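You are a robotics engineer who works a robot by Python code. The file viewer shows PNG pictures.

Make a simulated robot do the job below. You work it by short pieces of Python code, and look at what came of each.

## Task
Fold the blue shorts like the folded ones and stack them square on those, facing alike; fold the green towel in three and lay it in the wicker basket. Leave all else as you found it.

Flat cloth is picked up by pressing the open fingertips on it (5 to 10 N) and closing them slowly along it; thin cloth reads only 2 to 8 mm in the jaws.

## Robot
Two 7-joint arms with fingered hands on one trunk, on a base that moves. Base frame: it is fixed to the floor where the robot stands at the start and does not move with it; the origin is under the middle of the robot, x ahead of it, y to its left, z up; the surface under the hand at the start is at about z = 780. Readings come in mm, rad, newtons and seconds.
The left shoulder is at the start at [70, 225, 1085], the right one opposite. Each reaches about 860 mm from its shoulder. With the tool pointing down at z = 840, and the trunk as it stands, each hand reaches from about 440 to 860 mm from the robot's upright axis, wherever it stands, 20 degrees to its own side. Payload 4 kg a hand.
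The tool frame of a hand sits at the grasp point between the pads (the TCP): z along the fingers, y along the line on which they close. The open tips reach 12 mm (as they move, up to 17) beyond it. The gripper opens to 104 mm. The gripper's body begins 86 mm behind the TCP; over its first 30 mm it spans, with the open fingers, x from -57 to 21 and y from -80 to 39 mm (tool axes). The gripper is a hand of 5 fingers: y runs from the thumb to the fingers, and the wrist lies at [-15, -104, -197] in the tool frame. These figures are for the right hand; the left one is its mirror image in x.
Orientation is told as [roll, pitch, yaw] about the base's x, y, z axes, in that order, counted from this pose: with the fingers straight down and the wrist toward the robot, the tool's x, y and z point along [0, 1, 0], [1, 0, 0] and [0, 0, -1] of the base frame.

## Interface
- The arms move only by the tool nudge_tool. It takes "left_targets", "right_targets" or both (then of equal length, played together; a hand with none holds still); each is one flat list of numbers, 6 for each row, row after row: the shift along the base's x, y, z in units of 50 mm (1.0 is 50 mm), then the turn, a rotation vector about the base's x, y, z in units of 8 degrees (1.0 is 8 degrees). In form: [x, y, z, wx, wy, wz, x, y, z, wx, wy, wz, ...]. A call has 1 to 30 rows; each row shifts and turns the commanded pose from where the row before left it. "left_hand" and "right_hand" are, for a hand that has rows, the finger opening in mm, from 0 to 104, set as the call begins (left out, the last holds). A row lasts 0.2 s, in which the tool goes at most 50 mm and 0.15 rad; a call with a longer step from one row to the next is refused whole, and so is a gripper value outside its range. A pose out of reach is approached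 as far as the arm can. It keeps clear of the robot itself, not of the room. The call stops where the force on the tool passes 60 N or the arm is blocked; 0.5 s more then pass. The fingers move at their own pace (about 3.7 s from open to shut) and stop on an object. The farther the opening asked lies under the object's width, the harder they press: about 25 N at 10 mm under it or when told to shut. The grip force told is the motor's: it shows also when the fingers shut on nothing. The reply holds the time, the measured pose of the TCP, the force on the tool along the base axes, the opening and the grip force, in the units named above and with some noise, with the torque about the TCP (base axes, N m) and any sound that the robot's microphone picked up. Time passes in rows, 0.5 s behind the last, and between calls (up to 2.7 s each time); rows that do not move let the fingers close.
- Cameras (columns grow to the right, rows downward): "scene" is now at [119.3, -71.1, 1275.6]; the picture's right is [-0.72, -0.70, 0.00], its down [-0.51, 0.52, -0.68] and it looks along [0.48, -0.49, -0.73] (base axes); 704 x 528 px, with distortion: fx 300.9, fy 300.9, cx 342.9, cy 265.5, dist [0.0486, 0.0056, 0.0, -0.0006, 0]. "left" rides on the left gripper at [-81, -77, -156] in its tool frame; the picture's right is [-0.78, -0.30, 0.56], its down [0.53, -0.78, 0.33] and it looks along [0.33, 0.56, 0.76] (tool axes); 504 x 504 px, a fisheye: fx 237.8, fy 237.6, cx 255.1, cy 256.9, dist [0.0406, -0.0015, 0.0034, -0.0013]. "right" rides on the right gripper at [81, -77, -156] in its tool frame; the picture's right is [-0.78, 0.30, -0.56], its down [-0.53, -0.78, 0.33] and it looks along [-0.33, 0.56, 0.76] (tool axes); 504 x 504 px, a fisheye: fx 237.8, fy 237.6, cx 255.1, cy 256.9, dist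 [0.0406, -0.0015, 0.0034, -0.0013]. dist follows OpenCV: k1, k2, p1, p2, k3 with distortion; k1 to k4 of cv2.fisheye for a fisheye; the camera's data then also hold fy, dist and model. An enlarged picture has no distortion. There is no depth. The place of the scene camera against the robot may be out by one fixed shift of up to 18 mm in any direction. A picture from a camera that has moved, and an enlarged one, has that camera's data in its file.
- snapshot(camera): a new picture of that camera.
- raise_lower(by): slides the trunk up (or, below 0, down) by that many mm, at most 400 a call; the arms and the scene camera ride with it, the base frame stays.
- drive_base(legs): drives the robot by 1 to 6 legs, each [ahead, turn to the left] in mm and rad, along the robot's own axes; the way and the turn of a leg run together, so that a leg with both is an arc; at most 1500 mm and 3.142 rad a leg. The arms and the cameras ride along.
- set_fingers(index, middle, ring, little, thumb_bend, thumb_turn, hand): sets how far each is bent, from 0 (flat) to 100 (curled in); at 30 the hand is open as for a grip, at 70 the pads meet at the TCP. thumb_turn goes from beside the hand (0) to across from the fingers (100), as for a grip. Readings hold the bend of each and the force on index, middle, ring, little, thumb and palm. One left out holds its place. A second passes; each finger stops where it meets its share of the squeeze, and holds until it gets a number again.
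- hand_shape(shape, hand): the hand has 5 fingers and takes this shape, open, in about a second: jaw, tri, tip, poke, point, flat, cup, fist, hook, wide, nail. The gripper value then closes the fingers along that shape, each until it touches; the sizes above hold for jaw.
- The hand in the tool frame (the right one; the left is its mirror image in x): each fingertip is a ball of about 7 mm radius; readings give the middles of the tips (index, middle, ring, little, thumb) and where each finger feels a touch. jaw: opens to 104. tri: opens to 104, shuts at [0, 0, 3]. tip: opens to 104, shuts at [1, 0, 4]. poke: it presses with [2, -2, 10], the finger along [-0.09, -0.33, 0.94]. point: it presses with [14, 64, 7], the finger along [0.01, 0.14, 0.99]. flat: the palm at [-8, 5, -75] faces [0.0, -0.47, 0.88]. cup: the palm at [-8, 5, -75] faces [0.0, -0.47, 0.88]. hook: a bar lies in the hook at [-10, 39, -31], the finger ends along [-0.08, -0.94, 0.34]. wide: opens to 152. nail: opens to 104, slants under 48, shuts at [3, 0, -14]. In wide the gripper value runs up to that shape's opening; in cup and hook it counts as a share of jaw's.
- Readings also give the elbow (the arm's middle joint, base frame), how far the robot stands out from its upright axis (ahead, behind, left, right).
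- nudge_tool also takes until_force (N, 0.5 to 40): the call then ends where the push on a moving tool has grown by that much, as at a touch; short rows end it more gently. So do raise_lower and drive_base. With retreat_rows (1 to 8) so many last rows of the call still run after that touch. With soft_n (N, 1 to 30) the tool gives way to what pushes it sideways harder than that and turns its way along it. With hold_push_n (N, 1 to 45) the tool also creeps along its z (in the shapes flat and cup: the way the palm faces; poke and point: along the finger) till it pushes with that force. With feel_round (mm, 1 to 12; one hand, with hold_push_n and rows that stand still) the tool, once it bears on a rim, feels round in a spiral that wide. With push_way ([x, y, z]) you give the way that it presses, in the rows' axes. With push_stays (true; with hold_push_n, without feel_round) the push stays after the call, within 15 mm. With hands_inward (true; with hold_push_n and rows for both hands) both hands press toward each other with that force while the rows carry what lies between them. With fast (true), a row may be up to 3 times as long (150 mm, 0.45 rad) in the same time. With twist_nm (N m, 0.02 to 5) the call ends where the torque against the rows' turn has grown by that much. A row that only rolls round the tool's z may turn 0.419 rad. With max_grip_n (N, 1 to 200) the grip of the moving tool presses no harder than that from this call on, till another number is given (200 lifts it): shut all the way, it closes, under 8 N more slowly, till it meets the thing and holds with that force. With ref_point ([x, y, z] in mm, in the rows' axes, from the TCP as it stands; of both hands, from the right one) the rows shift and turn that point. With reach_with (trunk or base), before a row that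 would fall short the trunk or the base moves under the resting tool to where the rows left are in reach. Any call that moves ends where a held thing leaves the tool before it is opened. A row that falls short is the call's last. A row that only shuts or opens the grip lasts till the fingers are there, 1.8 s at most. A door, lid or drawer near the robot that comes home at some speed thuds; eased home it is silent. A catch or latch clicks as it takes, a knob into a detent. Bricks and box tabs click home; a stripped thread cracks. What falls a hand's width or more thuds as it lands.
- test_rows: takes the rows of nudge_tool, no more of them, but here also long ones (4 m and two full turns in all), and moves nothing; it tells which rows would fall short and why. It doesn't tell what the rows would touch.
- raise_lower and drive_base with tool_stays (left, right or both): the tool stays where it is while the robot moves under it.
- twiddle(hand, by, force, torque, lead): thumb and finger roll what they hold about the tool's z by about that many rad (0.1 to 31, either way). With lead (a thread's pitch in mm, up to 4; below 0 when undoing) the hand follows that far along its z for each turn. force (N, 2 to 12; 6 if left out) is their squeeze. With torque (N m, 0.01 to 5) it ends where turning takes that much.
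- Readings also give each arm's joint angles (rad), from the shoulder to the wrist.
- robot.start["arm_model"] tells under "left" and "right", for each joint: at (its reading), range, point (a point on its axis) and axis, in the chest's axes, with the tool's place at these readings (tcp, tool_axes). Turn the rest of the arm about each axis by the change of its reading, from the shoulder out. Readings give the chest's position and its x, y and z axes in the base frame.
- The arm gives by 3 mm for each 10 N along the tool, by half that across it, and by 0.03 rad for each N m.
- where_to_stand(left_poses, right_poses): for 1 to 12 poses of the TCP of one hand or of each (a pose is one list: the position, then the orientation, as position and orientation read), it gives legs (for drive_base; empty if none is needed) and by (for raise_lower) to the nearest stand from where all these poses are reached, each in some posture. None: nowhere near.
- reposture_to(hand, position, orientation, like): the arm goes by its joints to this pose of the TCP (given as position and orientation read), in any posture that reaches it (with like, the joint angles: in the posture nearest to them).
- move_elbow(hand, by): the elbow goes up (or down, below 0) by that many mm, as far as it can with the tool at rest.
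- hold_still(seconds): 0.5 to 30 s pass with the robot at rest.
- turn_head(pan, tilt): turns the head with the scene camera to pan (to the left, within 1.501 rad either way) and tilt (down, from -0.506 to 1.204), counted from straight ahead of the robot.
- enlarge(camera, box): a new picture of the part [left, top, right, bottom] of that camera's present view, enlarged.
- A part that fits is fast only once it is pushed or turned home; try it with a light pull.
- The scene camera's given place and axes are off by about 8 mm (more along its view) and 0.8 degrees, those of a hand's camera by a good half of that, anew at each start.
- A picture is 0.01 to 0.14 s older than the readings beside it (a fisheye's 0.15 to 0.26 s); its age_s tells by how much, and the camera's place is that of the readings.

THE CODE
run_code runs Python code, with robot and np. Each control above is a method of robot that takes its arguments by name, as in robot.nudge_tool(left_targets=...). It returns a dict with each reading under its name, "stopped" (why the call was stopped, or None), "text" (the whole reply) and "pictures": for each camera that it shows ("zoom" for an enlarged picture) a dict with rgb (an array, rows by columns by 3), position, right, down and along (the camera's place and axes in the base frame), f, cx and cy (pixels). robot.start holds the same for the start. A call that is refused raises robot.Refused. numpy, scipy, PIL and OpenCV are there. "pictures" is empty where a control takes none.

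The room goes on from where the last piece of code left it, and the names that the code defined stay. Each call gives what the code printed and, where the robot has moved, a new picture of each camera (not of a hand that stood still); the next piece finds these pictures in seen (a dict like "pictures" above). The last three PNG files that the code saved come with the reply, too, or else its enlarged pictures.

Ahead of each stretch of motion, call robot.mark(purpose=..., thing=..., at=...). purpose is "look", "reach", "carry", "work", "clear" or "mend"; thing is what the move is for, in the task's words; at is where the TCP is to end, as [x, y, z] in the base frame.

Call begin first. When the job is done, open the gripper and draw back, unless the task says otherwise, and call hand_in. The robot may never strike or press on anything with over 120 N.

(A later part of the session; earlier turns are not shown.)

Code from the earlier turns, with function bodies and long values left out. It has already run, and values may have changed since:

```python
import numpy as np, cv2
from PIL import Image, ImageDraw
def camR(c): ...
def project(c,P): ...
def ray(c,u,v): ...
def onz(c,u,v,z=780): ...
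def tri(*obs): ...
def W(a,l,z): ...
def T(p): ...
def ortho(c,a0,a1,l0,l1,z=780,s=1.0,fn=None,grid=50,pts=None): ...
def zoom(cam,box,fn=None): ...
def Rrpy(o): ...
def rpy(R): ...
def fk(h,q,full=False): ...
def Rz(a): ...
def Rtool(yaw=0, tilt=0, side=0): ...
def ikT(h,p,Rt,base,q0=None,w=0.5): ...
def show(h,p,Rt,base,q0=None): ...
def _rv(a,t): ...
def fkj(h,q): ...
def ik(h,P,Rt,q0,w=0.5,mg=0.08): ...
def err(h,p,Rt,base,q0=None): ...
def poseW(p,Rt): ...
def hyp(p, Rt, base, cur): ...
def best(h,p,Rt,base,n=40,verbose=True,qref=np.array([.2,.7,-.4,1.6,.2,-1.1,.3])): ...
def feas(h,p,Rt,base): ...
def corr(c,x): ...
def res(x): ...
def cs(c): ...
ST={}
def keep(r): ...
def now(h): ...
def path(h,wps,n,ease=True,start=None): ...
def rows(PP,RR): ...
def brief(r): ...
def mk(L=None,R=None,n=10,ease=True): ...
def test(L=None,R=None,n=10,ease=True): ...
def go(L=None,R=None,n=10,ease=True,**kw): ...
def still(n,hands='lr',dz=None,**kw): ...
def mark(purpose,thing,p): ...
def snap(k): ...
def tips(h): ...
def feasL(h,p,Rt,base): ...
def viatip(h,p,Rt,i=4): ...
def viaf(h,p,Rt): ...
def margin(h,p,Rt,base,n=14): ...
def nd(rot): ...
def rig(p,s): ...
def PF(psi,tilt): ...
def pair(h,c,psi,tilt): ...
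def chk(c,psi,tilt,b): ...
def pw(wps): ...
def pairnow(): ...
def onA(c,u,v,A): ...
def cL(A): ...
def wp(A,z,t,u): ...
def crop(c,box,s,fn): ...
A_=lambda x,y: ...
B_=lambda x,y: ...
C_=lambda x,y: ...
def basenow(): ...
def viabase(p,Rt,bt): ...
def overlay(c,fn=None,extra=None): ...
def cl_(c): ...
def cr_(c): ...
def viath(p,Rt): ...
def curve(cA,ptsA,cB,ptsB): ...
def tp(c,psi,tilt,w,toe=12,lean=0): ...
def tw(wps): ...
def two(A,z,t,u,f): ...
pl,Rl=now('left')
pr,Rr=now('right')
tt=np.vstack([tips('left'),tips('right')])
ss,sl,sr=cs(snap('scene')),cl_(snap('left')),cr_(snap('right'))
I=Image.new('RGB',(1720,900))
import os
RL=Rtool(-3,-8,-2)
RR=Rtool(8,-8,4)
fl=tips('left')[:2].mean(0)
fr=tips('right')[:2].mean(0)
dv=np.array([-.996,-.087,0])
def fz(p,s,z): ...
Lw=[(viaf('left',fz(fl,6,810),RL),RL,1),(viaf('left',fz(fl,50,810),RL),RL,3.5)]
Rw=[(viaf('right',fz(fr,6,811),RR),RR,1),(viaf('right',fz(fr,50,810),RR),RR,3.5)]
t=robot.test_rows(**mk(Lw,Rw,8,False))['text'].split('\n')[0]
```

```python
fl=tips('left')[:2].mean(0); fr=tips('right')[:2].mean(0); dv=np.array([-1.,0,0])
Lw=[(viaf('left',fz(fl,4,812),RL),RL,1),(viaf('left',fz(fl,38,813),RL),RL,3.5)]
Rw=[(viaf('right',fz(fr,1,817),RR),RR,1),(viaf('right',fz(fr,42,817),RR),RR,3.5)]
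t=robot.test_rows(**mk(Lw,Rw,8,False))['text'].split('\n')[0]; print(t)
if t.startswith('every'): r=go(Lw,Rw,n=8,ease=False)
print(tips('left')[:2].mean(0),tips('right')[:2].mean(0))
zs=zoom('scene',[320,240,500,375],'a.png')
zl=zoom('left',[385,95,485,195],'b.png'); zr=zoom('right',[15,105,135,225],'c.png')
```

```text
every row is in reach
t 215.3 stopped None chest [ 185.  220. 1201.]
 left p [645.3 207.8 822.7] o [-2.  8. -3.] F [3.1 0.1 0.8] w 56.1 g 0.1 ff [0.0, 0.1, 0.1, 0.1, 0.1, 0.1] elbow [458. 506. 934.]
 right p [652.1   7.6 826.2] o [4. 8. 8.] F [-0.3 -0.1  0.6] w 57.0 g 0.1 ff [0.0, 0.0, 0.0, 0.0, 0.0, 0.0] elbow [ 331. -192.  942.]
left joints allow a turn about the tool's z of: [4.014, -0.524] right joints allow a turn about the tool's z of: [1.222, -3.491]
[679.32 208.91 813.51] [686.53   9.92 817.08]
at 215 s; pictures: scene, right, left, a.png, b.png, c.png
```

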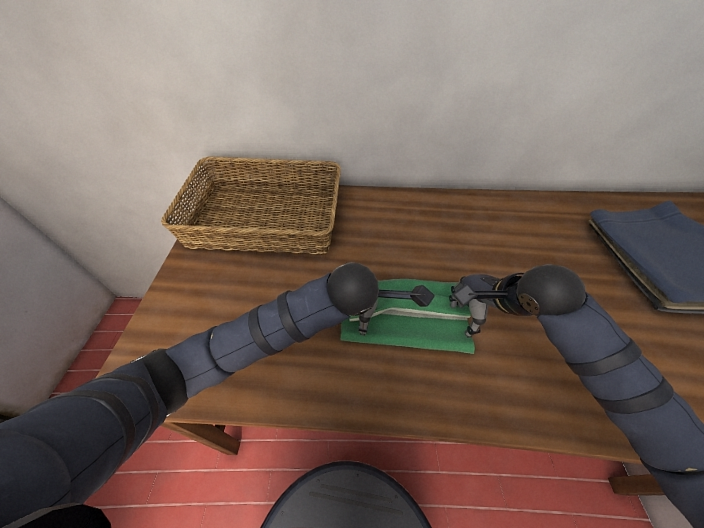

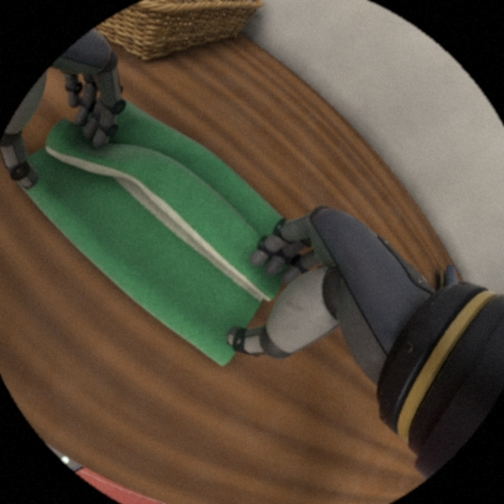

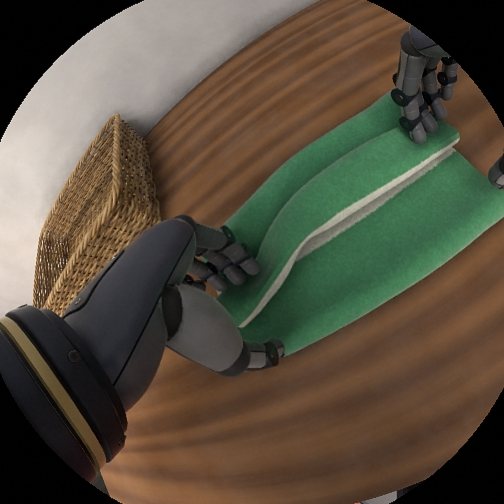

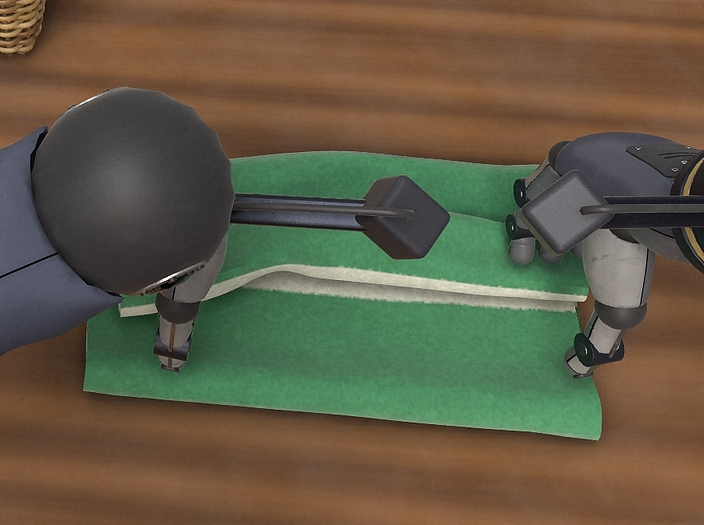

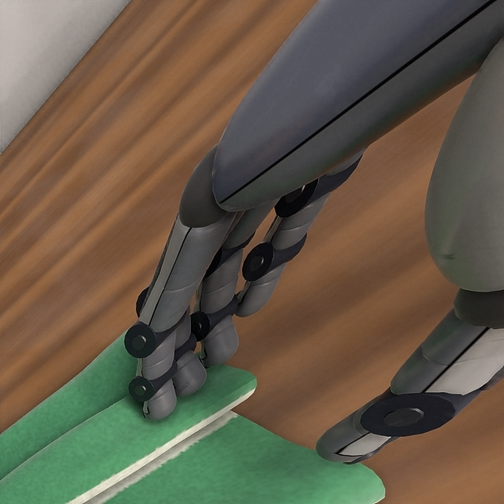

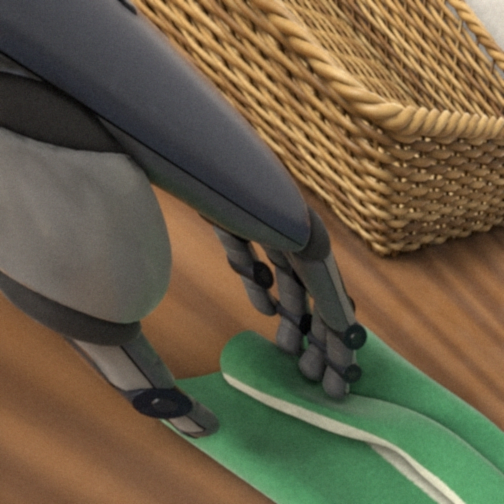

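```python
def maps(a0,a1,l0,l1,z,box=None,s=2):
    tt=np.vstack([tips('left'),tips('right')])
    cams=[cl_(snap('left')),cr_(snap('right')),cs(zoom('scene',box) if box else snap('scene'))]
    w=int((l1-l0)*s); h=int((a1-a0)*s); I=Image.new('RGB',(2*w,2*h))
    for k,c in enumerate(cams):
        ortho(c,a0,a1,l0,l1,z=z,s=s,fn='/tmp/t.png',pts=tt); I.paste(Image.open('/tmp/t.png'),(w*(k%2),h*(k//2)))
    I.save('c.png')
maps(550,810,-80,320,798,[320,240,500,375])
zl=zoom('left',[190,200,330,340],'a.png'); zr=zoom('right',[180,200,320,340],'b.png')
```

```text
at 215 s; pictures: c.png, a.png, b.png
```

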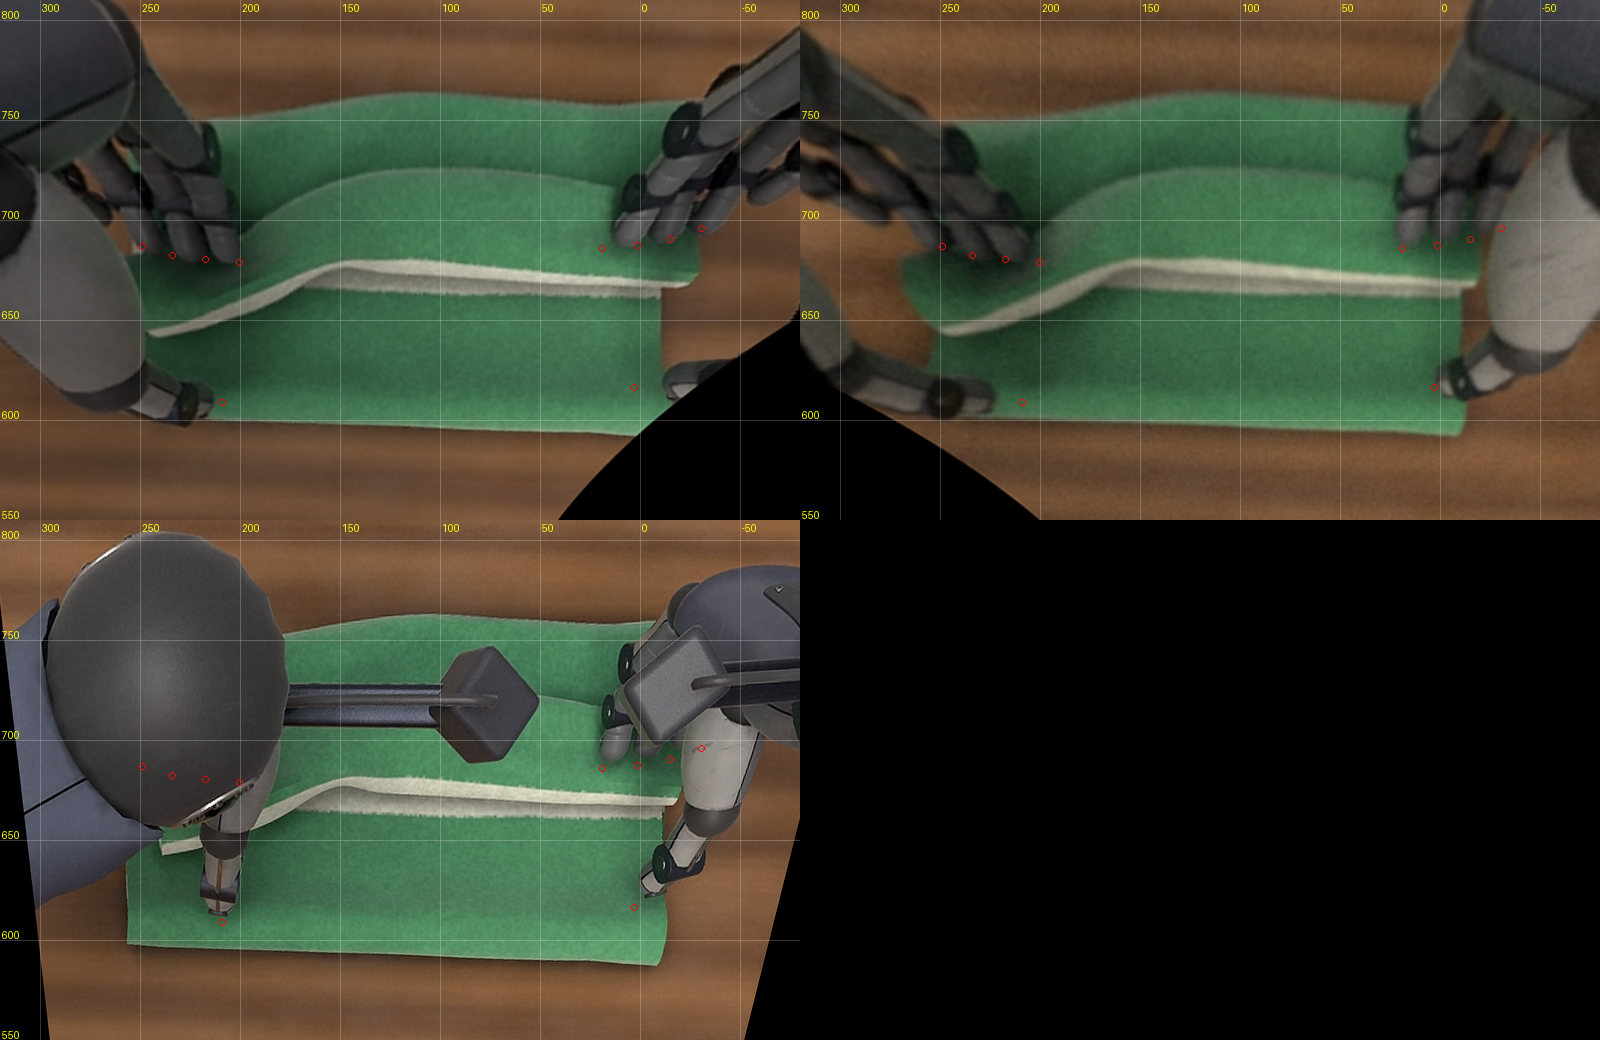

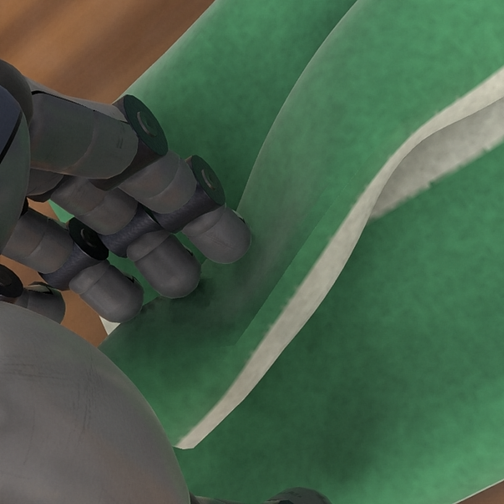

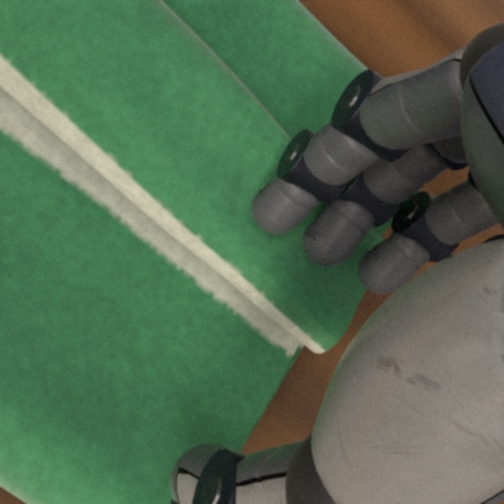

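```python
RL=Rtool(-12,-6,-9); RR=Rtool(12,-6,9)
FC=np.array([0,7,4.])
def atf(p,Rt,y=7): return np.array(p,float)-Rt@np.array([0,y,4.])
fL=np.array([738,178,0.]); fR=np.array([748,58,0.])
pl,Rl=now('left'); pr,Rr=now('right')
mark('mend','green towel',atf(fR+[0,0,799],RR))
Lw=[(pl+[10,0,32],Rl,1),(atf(fL+[-15,8,850],RL),RL,3),(atf(fL+[0,0,845],RL),RL,4.2)]
Rw=[(pr+[6,0,30],Rr,1),(atf(fR+[-15,-8,850],RR),RR,3),(atf(fR+[0,0,845],RR),RR,4.2)]
for h,R_,f in (('left',RL,fL),('right',RR,fR)): print(atf(f,R_)+R_@np.array([81 if h=='right' else -81,-77,-156]))
t=robot.test_rows(**mk(Lw,Rw,11))['text'].split('\n')[0]; print(t)
```

```text
[662.31 137.89 178.55]
[672.31  98.11 178.55]
every row is in reach
at 215 s; pictures: scene
```

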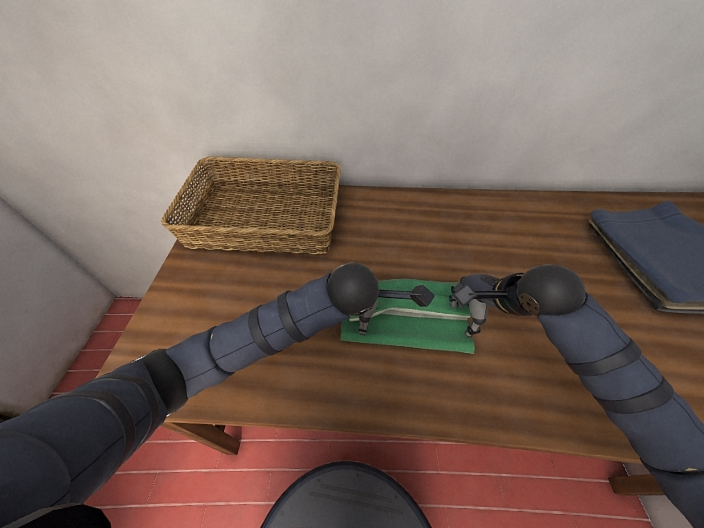

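```python
RL=Rtool(-12,-6,-10); RR=Rtool(12,-6,10)
fL=np.array([737,188,0.]); fR=np.array([748,44,0.])
for h,R_,f in (('left',RL,fL),('right',RR,fR)): print(atf(f,R_)+R_@np.array([81 if h=='right' else -81,-77,-156]))
Lw=[(pl+[10,0,32],Rl,1),(atf(fL+[-15,6,850],RL),RL,3),(atf(fL+[0,0,843],RL),RL,4.4),(atf(fL+[0,0,822],RL),RL,5.4)]
Rw=[(pr+[6,0,30],Rr,1),(atf(fR+[-15,-6,850],RR),RR,3),(atf(fR+[0,0,843],RR),RR,4.4),(atf(fR+[0,0,822],RR),RR,5.4)]
t=robot.test_rows(**mk(Lw,Rw,15,False))['text'].split('\n')[0]; print(t)
if t.startswith('every'): r=go(Lw,Rw,n=15,ease=False,left_hand=0,right_hand=0)
print(tips('left'),tips('right'))
maps(550,810,-80,320,803,[320,240,500,375])
```

```text
[662.03 150.79 179.47]
[673.03  81.21 179.47]
every row is in reach
t 218.9 stopped None chest [ 185.  220. 1200.]
 left p [731.4 190.  826.2] o [-10.   6. -12.] F [-0.2  0.8 -0.9] w 0.0 g 3.1 ff [0.0, 0.0, 0.1, 0.0, 0.0, 0.1] elbow [484. 501. 952.]
 right p [741.6  42.1 825.9] o [10.  6. 12.] F [-0.6 -0.2  0.4] w 0.0 g 2.2 ff [0.0, 0.0, 0.0, 0.0, 0.0, 0.1] elbow [ 397. -147.  948.]
left joints allow a turn about the tool's z of: [2.443, -1.047] right joints allow a turn about the tool's z of: [1.396, -1.92]
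[[732.31 182.32 823.05]
 [735.38 199.48 820.  ]
 [739.97 216.16 820.49]
 [746.92 231.6  829.92]
 [724.32 190.65 823.85]] [[743.35  50.38 823.43]
 [744.62  32.75 820.41]
 [750.69  16.11 820.02]
 [757.42  -0.48 829.45]
 [735.94  40.8  824.46]]
at 219 s; pictures: scene, right, left, t.png, c.png
```

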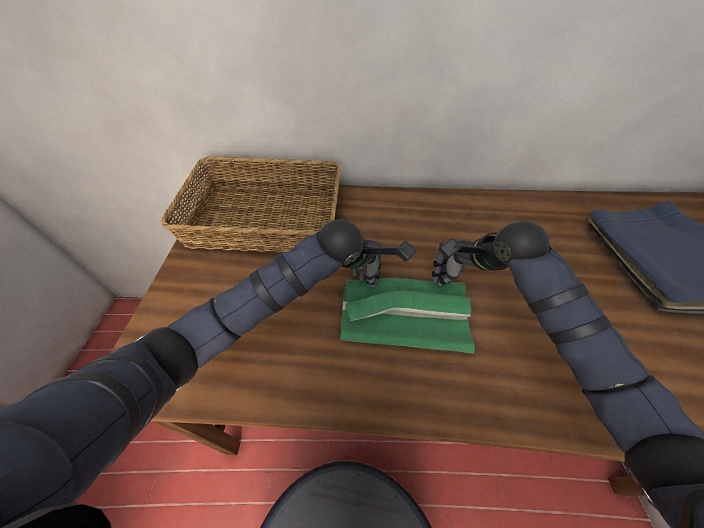

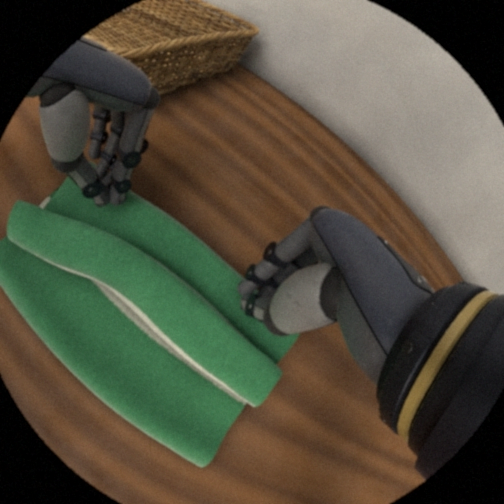

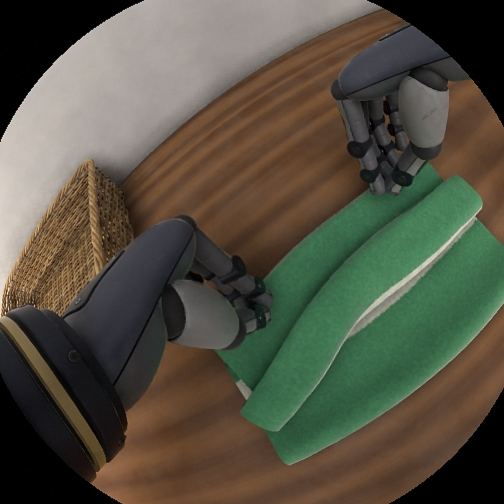

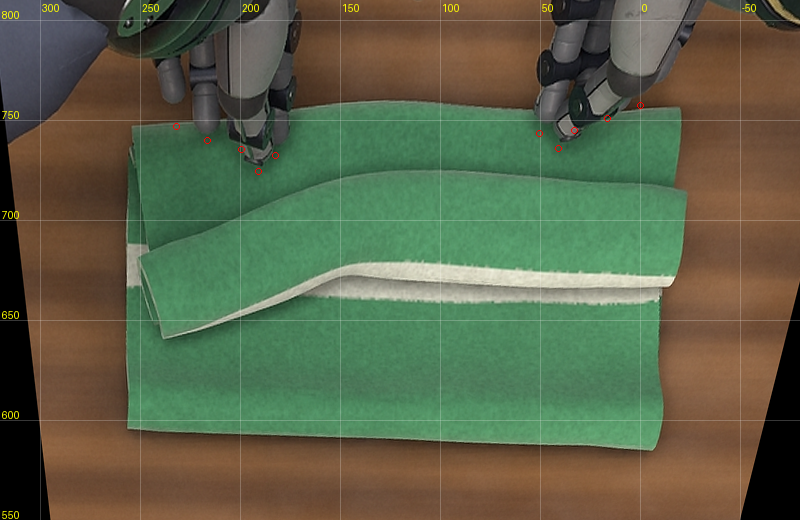

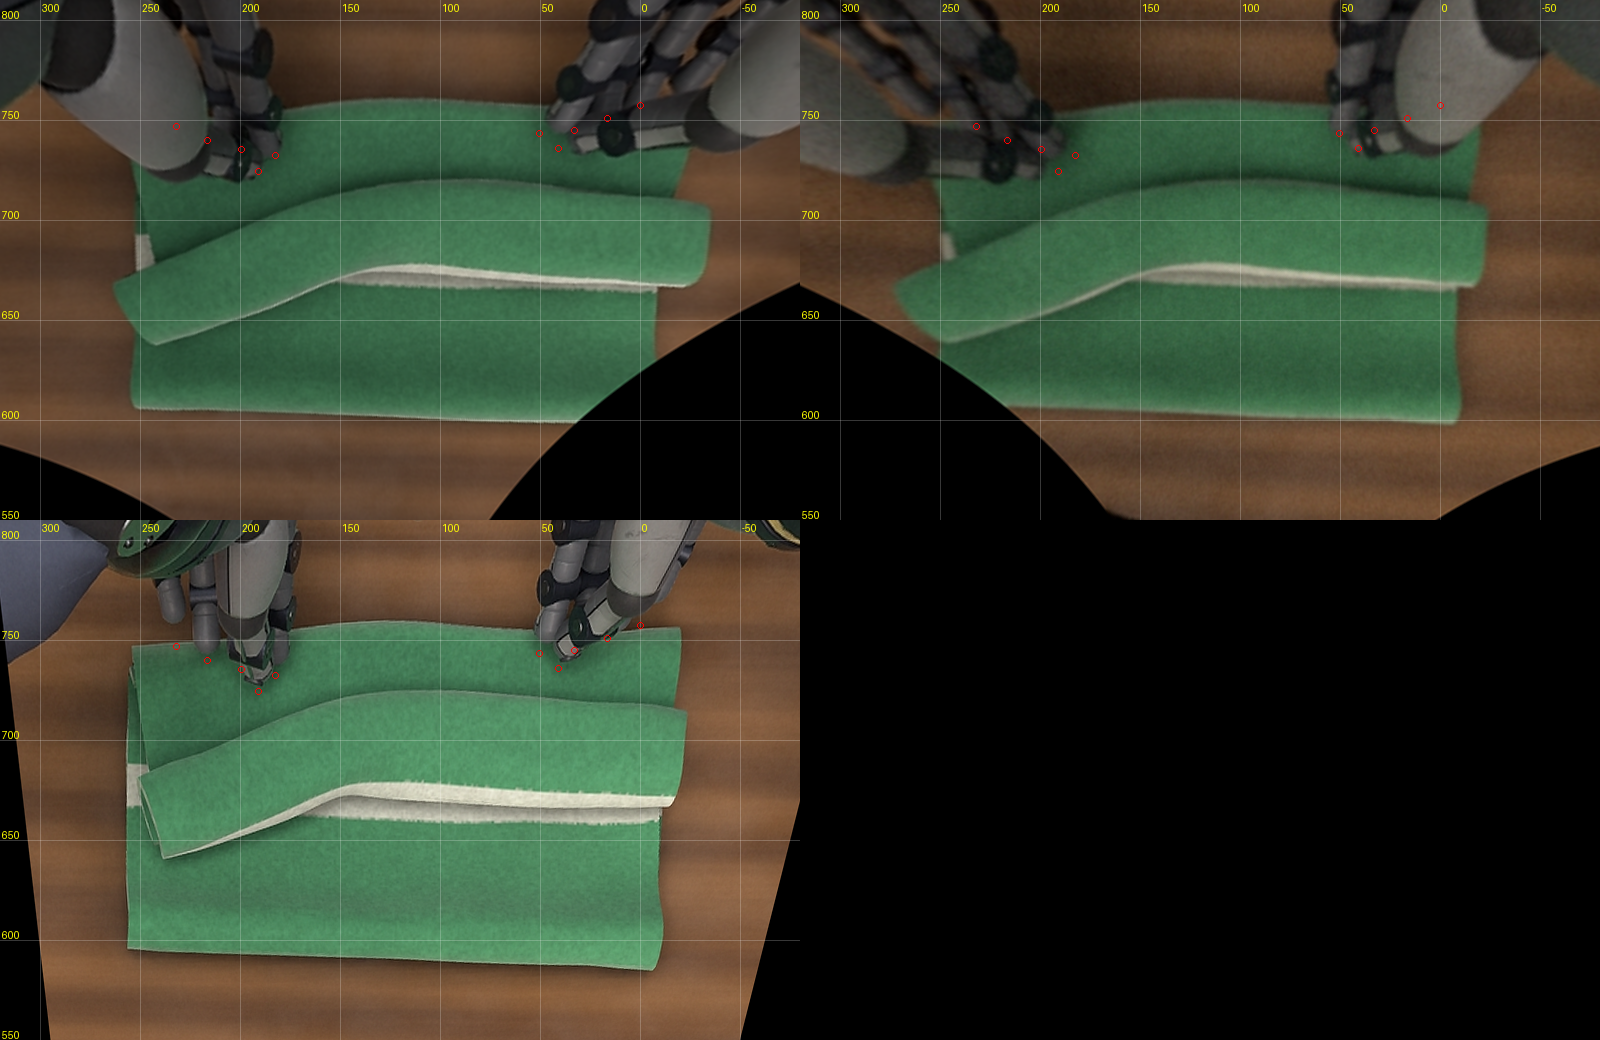

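```python
pl,Rl=now('left'); pr,Rr=now('right')
r=go([(pl+[1,0,-17],Rl)],[(pr+[-1,0,-17],Rr)],n=3)
r=still(4,hold_push_n=4)
print(tips('left')[[1,4]],tips('right')[[1,4]])
FP={h:now(h)[0]+now(h)[1]@np.array([0,5,4.]) for h in ('left','right')}
RL2=Rtool(-12,-5,-10); RR2=Rtool(12,-5,10)
if min(r['left_wrist_force'][2],r['right_wrist_force'][2])>1.5:
    r=go([(atf(FP['left'],RL2,38),RL2)],[(atf(FP['right'],RR2,38),RR2)],n=11,ease=False,left_hand=62,right_hand=62)
    print(tips('left')[[1,4]],tips('right')[[1,4]])
zs=zoom('scene',[320,240,500,375],'a.png')
```

```text
t 220.0 stopped None chest [ 185.  220. 1200.]
 left p [732.  189.5 810. ] o [-10.   6. -12.] F [2.3 0.3 2.2] w 0.0 g 15.6 ff [0.0, 0.0, 0.0, 0.0, 0.0, 0.1] elbow [479. 499. 948.]
 right p [741.1  42.3 808.9] o [10.  6. 12.] F [-2.7  0.9  1.2] w 0.0 g 15.8 ff [0.1, 0.0, 0.0, 0.1, 0.1, 0.0] elbow [ 392. -146.  944.]
left joints allow a turn about the tool's z of: [2.269, -1.222] right joints allow a turn about the tool's z of: [1.571, -1.92]
t 221.4 stopped None chest [ 185.  220. 1200.]
 left p [731.8 189.4 809.3] o [-10.   6. -12.] F [1.2 0.5 3. ] w 0.0 g 15.9 ff [0.1, 0.1, 0.0, 0.0, 0.0, 0.0] elbow [479. 499. 947.]
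 right p [740.1  42.5 804.8] o [10.  6. 12.] F [-1.6  0.4  1.7] w 0.0 g 16.2 ff [0.0, 0.1, 0.0, 0.0, 0.0, 0.0] elbow [ 391. -146.  942.]
left joints allow a turn about the tool's z of: [2.269, -1.222] right joints allow a turn about the tool's z of: [1.571, -1.745]
[[735.4  199.75 803.23]
 [732.6  193.34 808.28]] [[743.49  32.93 798.84]
 [737.52  39.69 802.61]]
t 224.6 stopped None chest [ 185.  220. 1200.]
 left p [700.2 196.7 811.6] o [-10.   5. -12.] F [-0.5  0.6  0.9] w 61.0 g 0.1 ff [0.1, 0.0, 0.0, 0.0, 0.1, 0.1] elbow [460. 516. 937.]
 right p [708.4  35.8 807.9] o [10.  5. 12.] F [2.6 0.4 1.5] w 61.9 g 0.1 ff [0.0, 0.0, 0.0, 0.1, 0.0, 0.0] elbow [ 362. -163.  936.]
left joints allow a turn about the tool's z of: [3.491, -1.047] right joints allow a turn about the tool's z of: [1.396, -2.967]
[[738.95 199.47 802.71]
 [661.4  204.83 812.72]] [[747.    33.92 798.74]
 [670.69  28.07 808.65]]
at 225 s; pictures: scene, right, left, a.png
```

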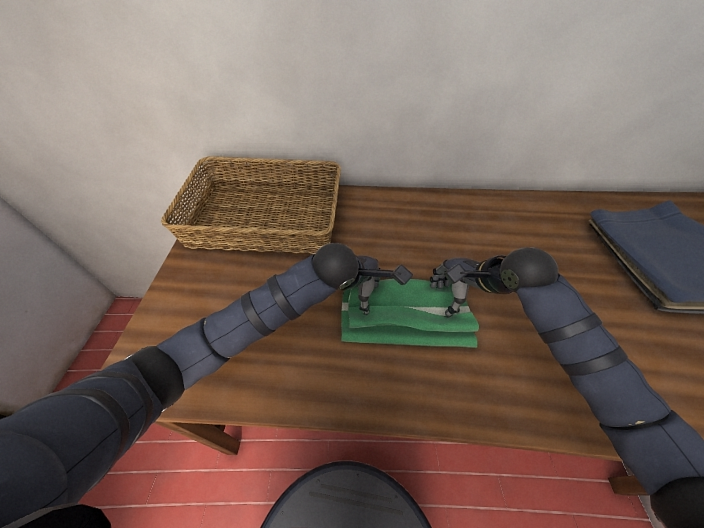

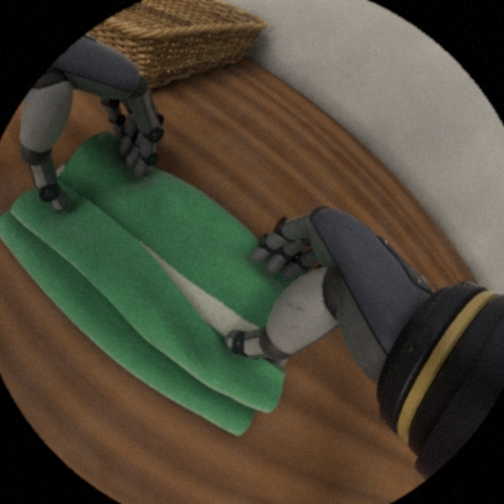

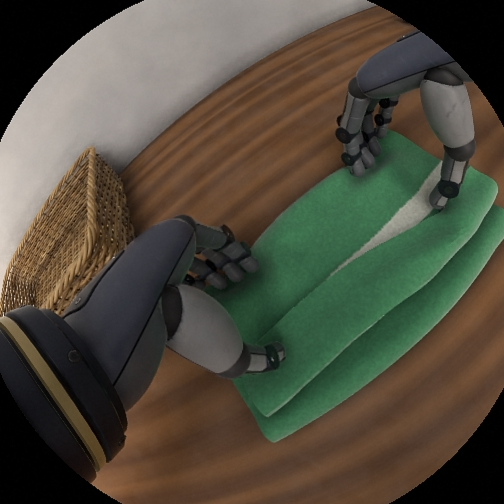

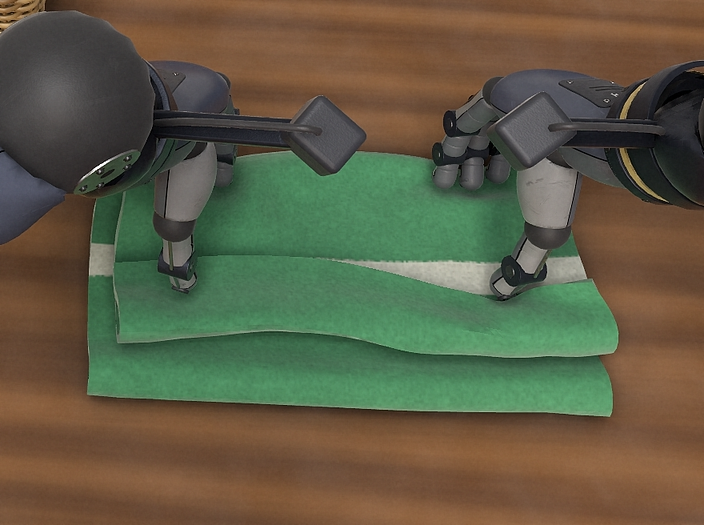

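```python
RL3=Rtool(-12,-1.5,-10); RR3=Rtool(12,-3,10)
r=go([(atf(FP['left']+[0,0,-1],RL3,59),RL3)],[(atf(FP['right']+[0,0,-.5],RR3,59),RR3)],n=8,ease=False,left_hand=104,right_hand=104)
print(tips('left')[[1,4]],tips('right')[[1,4]])
zs=zoom('scene',[320,240,500,375],'a.png')
zl=zoom('left',[220,320,370,470],'b.png'); zr=zoom('right',[150,310,300,460],'c.png')
```

```text
t 226.8 stopped None chest [ 185.  220. 1200.]
 left p [678.1 201.  809.5] o [-10.   2. -12.] F [ 2.2 -1.2 -1.4] w 101.0 g 0.1 ff [0.0, 0.1, 0.1, 0.1, 0.1, 0.0] elbow [440. 530. 929.]
 right p [687.4  30.7 806.8] o [10.  3. 12.] F [ 0.6 -1.4  3.6] w 96.6 g 0.1 ff [0.0, 0.0, 0.0, 0.0, 0.0, 0.0] elbow [ 335. -174.  932.]
left joints allow a turn about the tool's z of: [3.84, -1.047] right joints allow a turn about the tool's z of: [1.396, -3.316]
[[737.86 198.42 802.63]
 [619.14 213.54 809.79]] [[745.82  32.61 798.14]
 [629.66  19.29 808.4 ]]
at 230 s; pictures: scene, right, left, a.png, b.png, c.png
```

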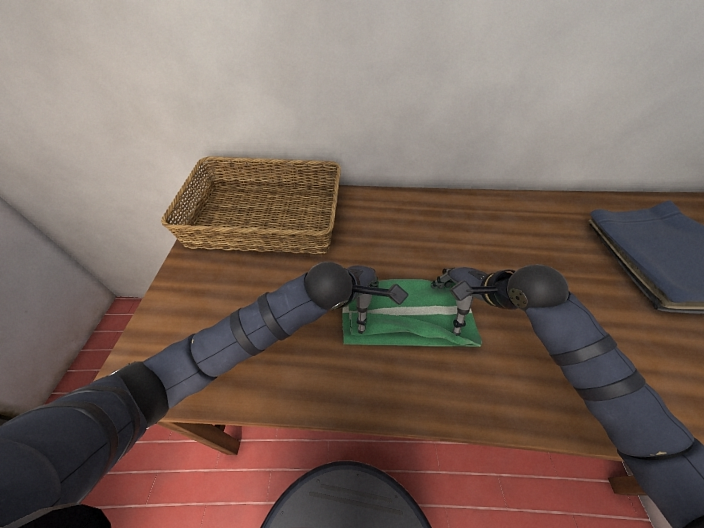

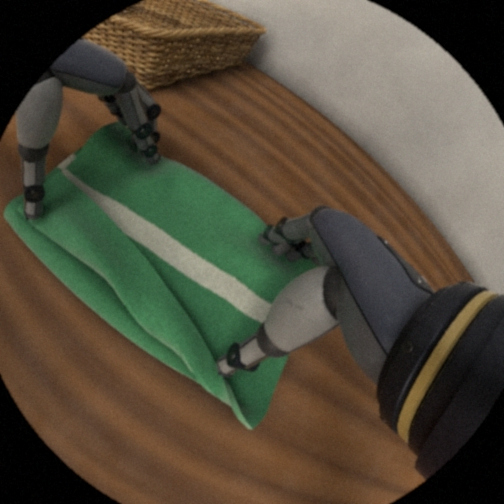

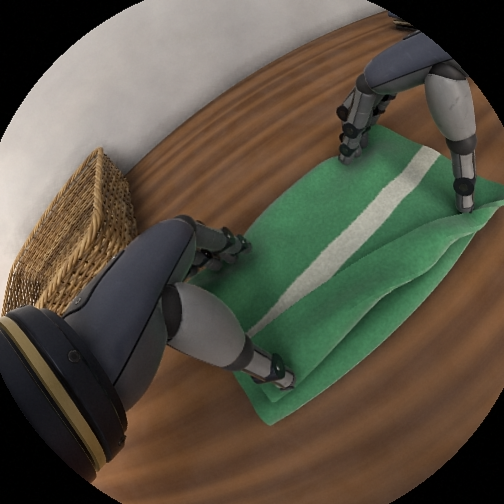

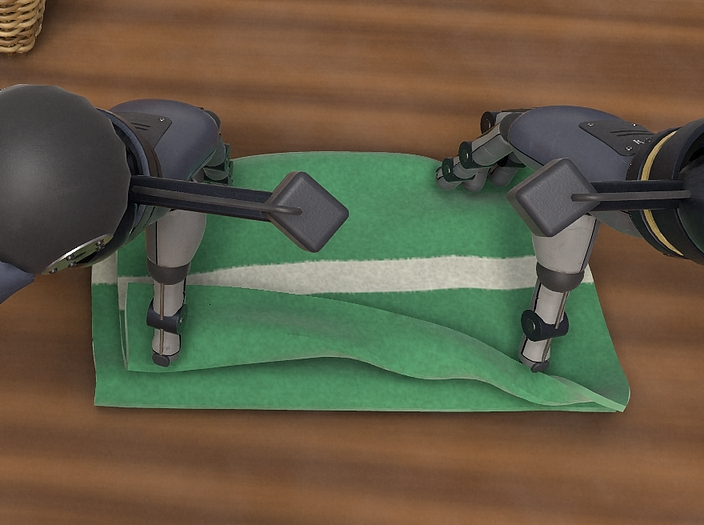

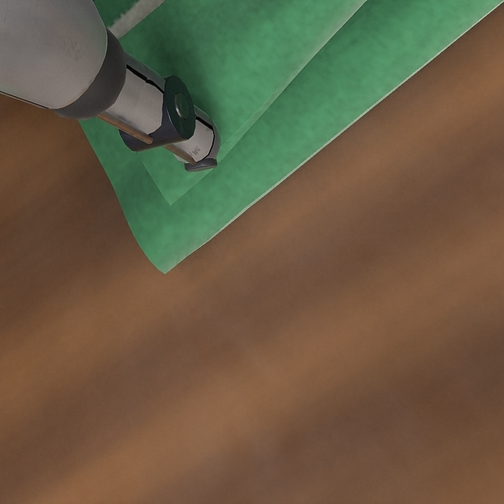

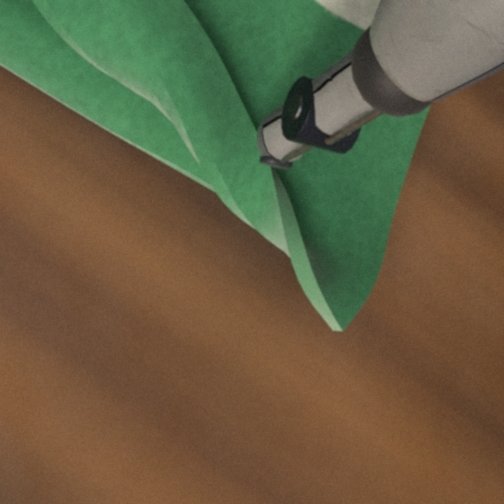

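```python
print(now('left'),now('right'))
print(tips('left'),tips('right'))
```

```text
(array([678.15, 201.05, 809.5 ]), array([[ 0.2 ,  0.98, -0.06],
       [ 0.96, -0.21, -0.17],
       [-0.18, -0.03, -0.98]])) (array([687.44,  30.7 , 806.8 ]), array([[-0.19,  0.98, -0.08],
       [ 0.97,  0.2 ,  0.16],
       [ 0.17, -0.05, -0.98]]))
[[732.44 182.23 806.1 ]
 [737.86 198.42 802.63]
 [741.14 215.63 802.88]
 [742.29 234.2  818.48]
 [619.14 213.54 809.79]] [[743.82  48.84 801.23]
 [745.82  32.61 798.14]
 [749.72  16.13 799.12]
 [754.06  -2.05 815.44]
 [629.66  19.29 808.4 ]]
at 230 s; pictures: none, as the robot has not moved
```

```python
sc=snap('scene'); pl=snap('left'); pr=snap('right')
I=Image.new('RGB',(1008+704,528))
I.paste(overlay(cl_(pl)),(0,0)); I.paste(overlay(cr_(pr)),(504,0)); I.paste(overlay(cs(sc)),(1008,0)); I.save('a.png')
maps(540,820,-80,330,802)
```

```text
at 236 s; pictures: a.png, t.png, c.png
```

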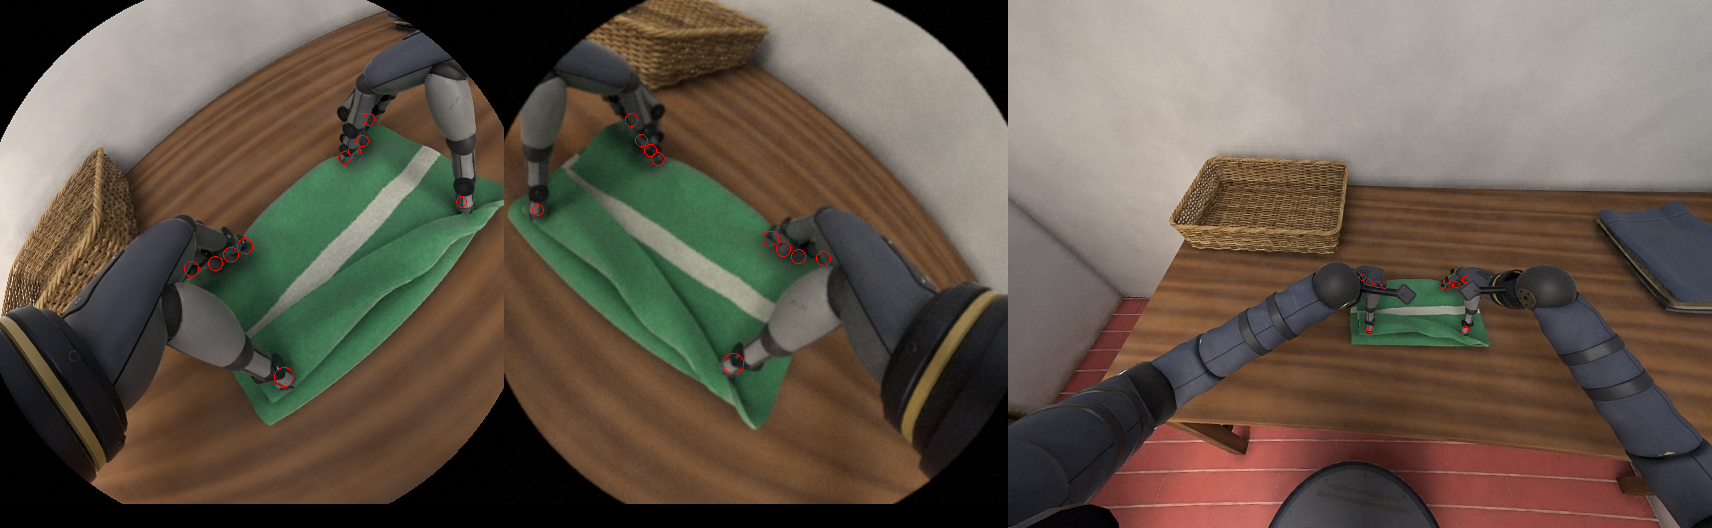

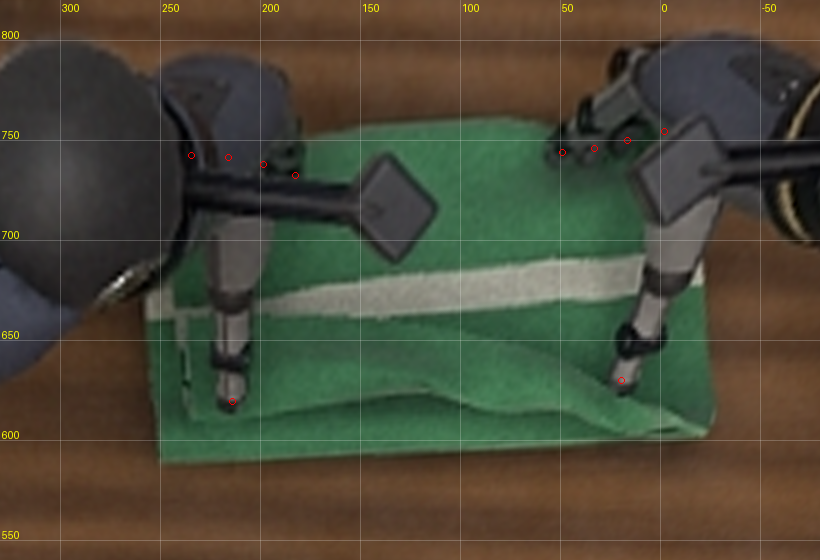

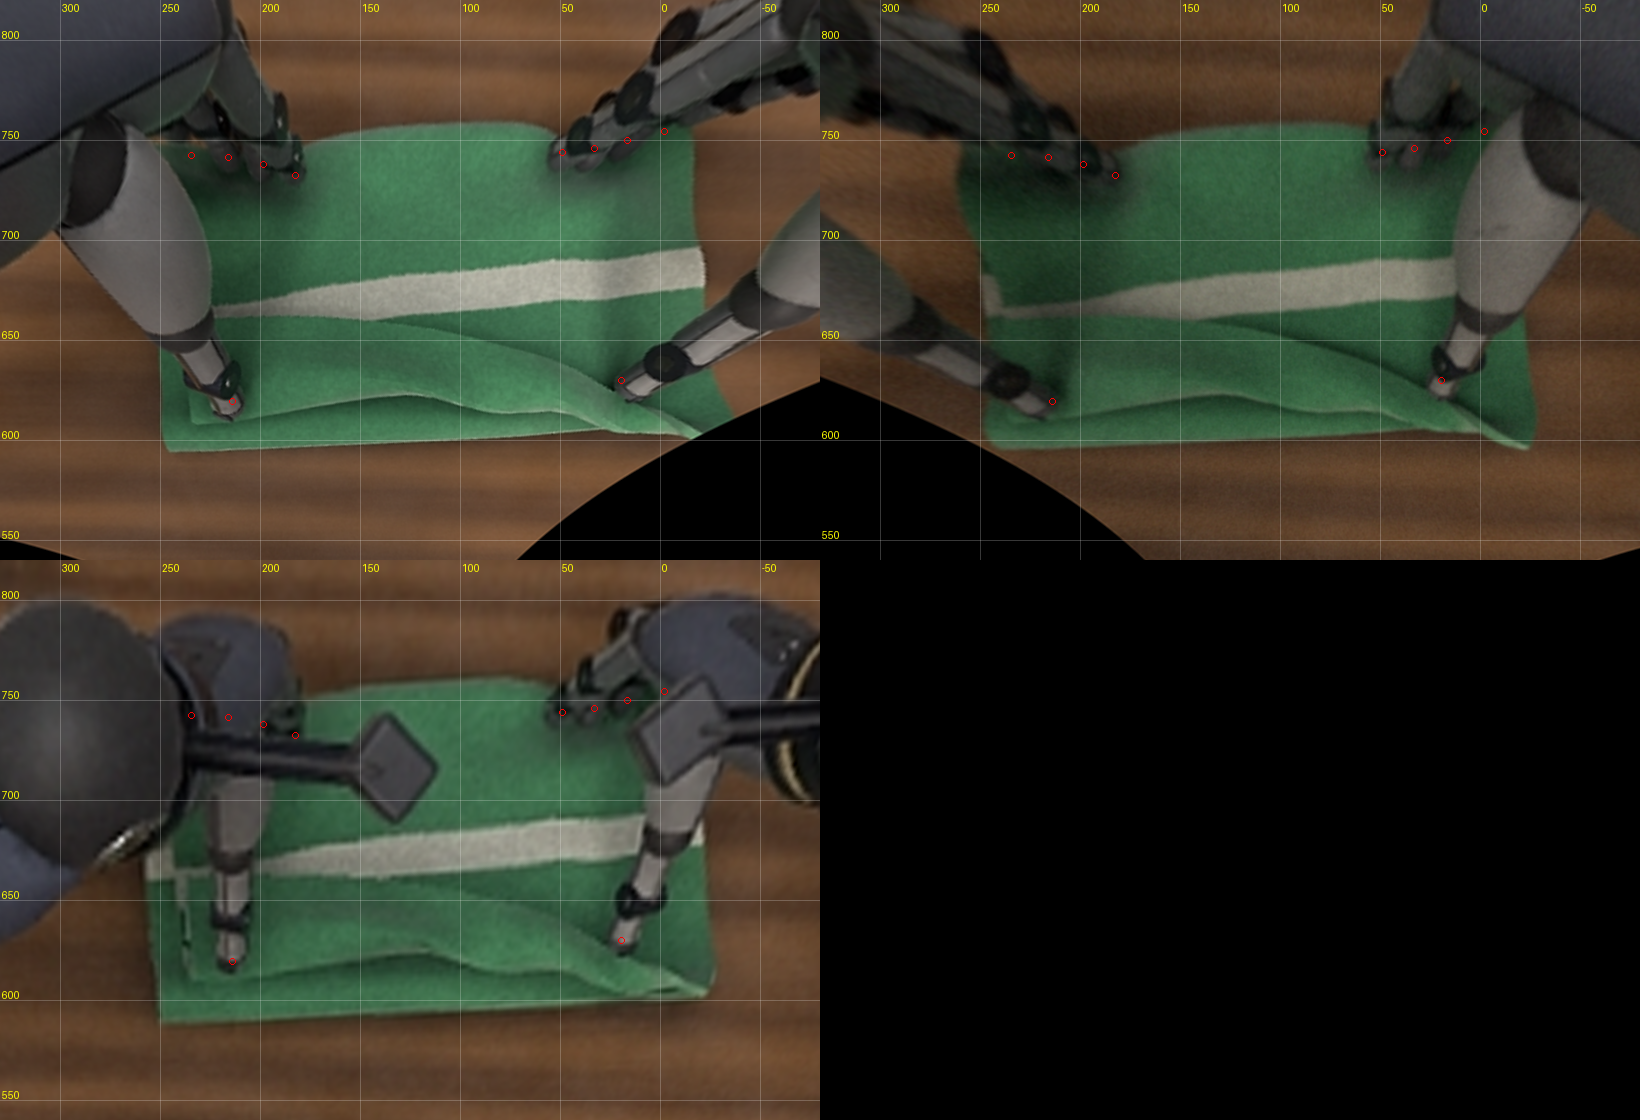

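```python
z1=zoom('left',[200,150,504,454],'z1.png')
z2=zoom('right',[0,140,310,450],'z2.png')
z3=zoom('scene',[320,255,500,365],'z3.png')
```

```text
at 239 s; pictures: z1.png, z2.png, z3.png
```

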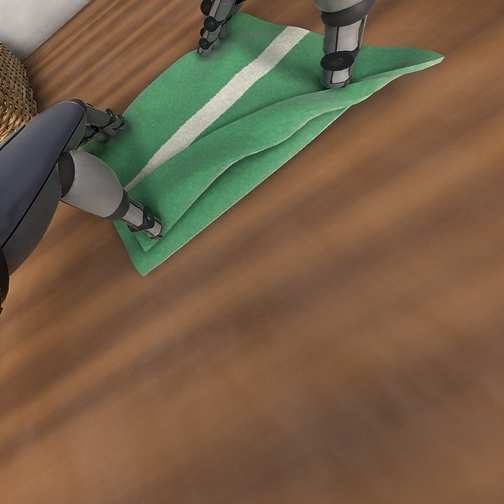

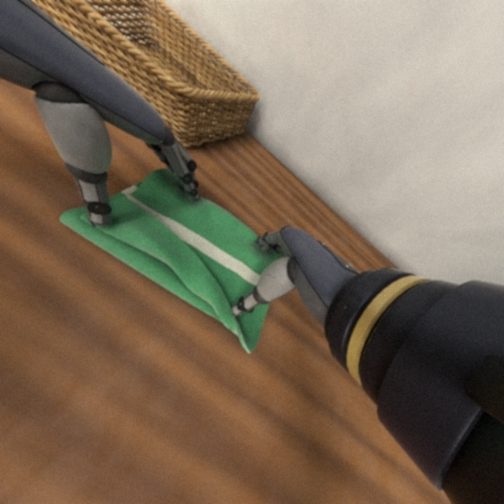

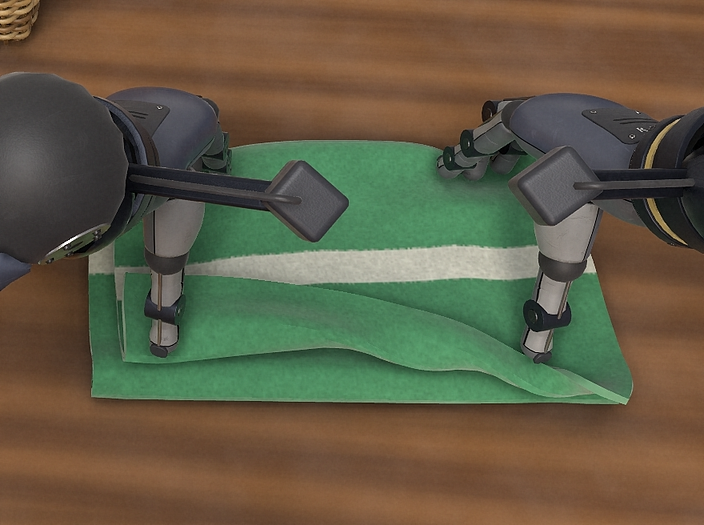

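```python
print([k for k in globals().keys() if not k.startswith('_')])
c0=cs(robot.start['pictures']['scene'])
ortho(c0,430,1130,-200,720,z=784,s=1.2,fn='o.png')
import os; print(sorted(os.listdir('.')))
```

```text
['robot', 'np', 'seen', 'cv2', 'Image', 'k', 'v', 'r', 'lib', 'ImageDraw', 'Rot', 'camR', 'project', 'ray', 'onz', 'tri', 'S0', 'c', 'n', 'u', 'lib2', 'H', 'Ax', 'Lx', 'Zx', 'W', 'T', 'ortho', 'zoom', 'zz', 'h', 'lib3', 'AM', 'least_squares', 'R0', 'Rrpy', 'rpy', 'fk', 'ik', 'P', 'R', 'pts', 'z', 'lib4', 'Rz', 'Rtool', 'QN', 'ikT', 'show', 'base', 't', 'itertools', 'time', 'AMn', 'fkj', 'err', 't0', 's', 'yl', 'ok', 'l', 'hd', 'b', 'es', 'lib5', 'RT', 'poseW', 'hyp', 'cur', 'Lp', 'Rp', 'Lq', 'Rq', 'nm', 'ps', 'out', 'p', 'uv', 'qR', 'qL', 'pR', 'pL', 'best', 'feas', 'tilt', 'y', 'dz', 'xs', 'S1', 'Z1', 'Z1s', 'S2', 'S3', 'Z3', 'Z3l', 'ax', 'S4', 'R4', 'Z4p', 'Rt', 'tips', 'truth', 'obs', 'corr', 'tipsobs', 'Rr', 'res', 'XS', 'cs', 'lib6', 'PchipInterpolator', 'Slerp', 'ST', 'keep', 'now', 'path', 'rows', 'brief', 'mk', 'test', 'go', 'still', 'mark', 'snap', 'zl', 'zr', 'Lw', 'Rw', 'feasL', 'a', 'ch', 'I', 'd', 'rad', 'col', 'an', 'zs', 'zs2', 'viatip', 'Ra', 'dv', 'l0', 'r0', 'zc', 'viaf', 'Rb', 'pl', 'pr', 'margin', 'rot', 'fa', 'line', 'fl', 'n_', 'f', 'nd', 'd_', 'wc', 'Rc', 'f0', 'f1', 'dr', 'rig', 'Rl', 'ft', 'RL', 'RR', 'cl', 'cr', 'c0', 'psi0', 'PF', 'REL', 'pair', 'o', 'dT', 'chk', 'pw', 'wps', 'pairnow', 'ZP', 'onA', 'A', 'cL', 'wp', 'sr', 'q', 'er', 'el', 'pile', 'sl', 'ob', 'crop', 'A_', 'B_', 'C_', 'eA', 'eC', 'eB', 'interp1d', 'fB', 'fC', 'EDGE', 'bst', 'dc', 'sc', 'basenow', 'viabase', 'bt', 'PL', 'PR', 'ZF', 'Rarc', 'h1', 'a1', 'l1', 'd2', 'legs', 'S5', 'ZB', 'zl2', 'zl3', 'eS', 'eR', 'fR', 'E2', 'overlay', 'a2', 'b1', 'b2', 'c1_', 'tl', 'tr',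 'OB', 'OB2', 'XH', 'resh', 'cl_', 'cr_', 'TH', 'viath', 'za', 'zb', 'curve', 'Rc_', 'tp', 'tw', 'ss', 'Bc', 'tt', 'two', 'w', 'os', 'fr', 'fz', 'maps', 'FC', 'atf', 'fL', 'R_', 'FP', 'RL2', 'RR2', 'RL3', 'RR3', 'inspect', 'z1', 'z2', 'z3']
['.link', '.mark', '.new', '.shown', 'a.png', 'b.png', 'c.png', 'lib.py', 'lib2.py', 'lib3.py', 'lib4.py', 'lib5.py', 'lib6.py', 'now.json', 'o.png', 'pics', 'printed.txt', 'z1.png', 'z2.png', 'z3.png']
at 239 s; pictures: o.png
```

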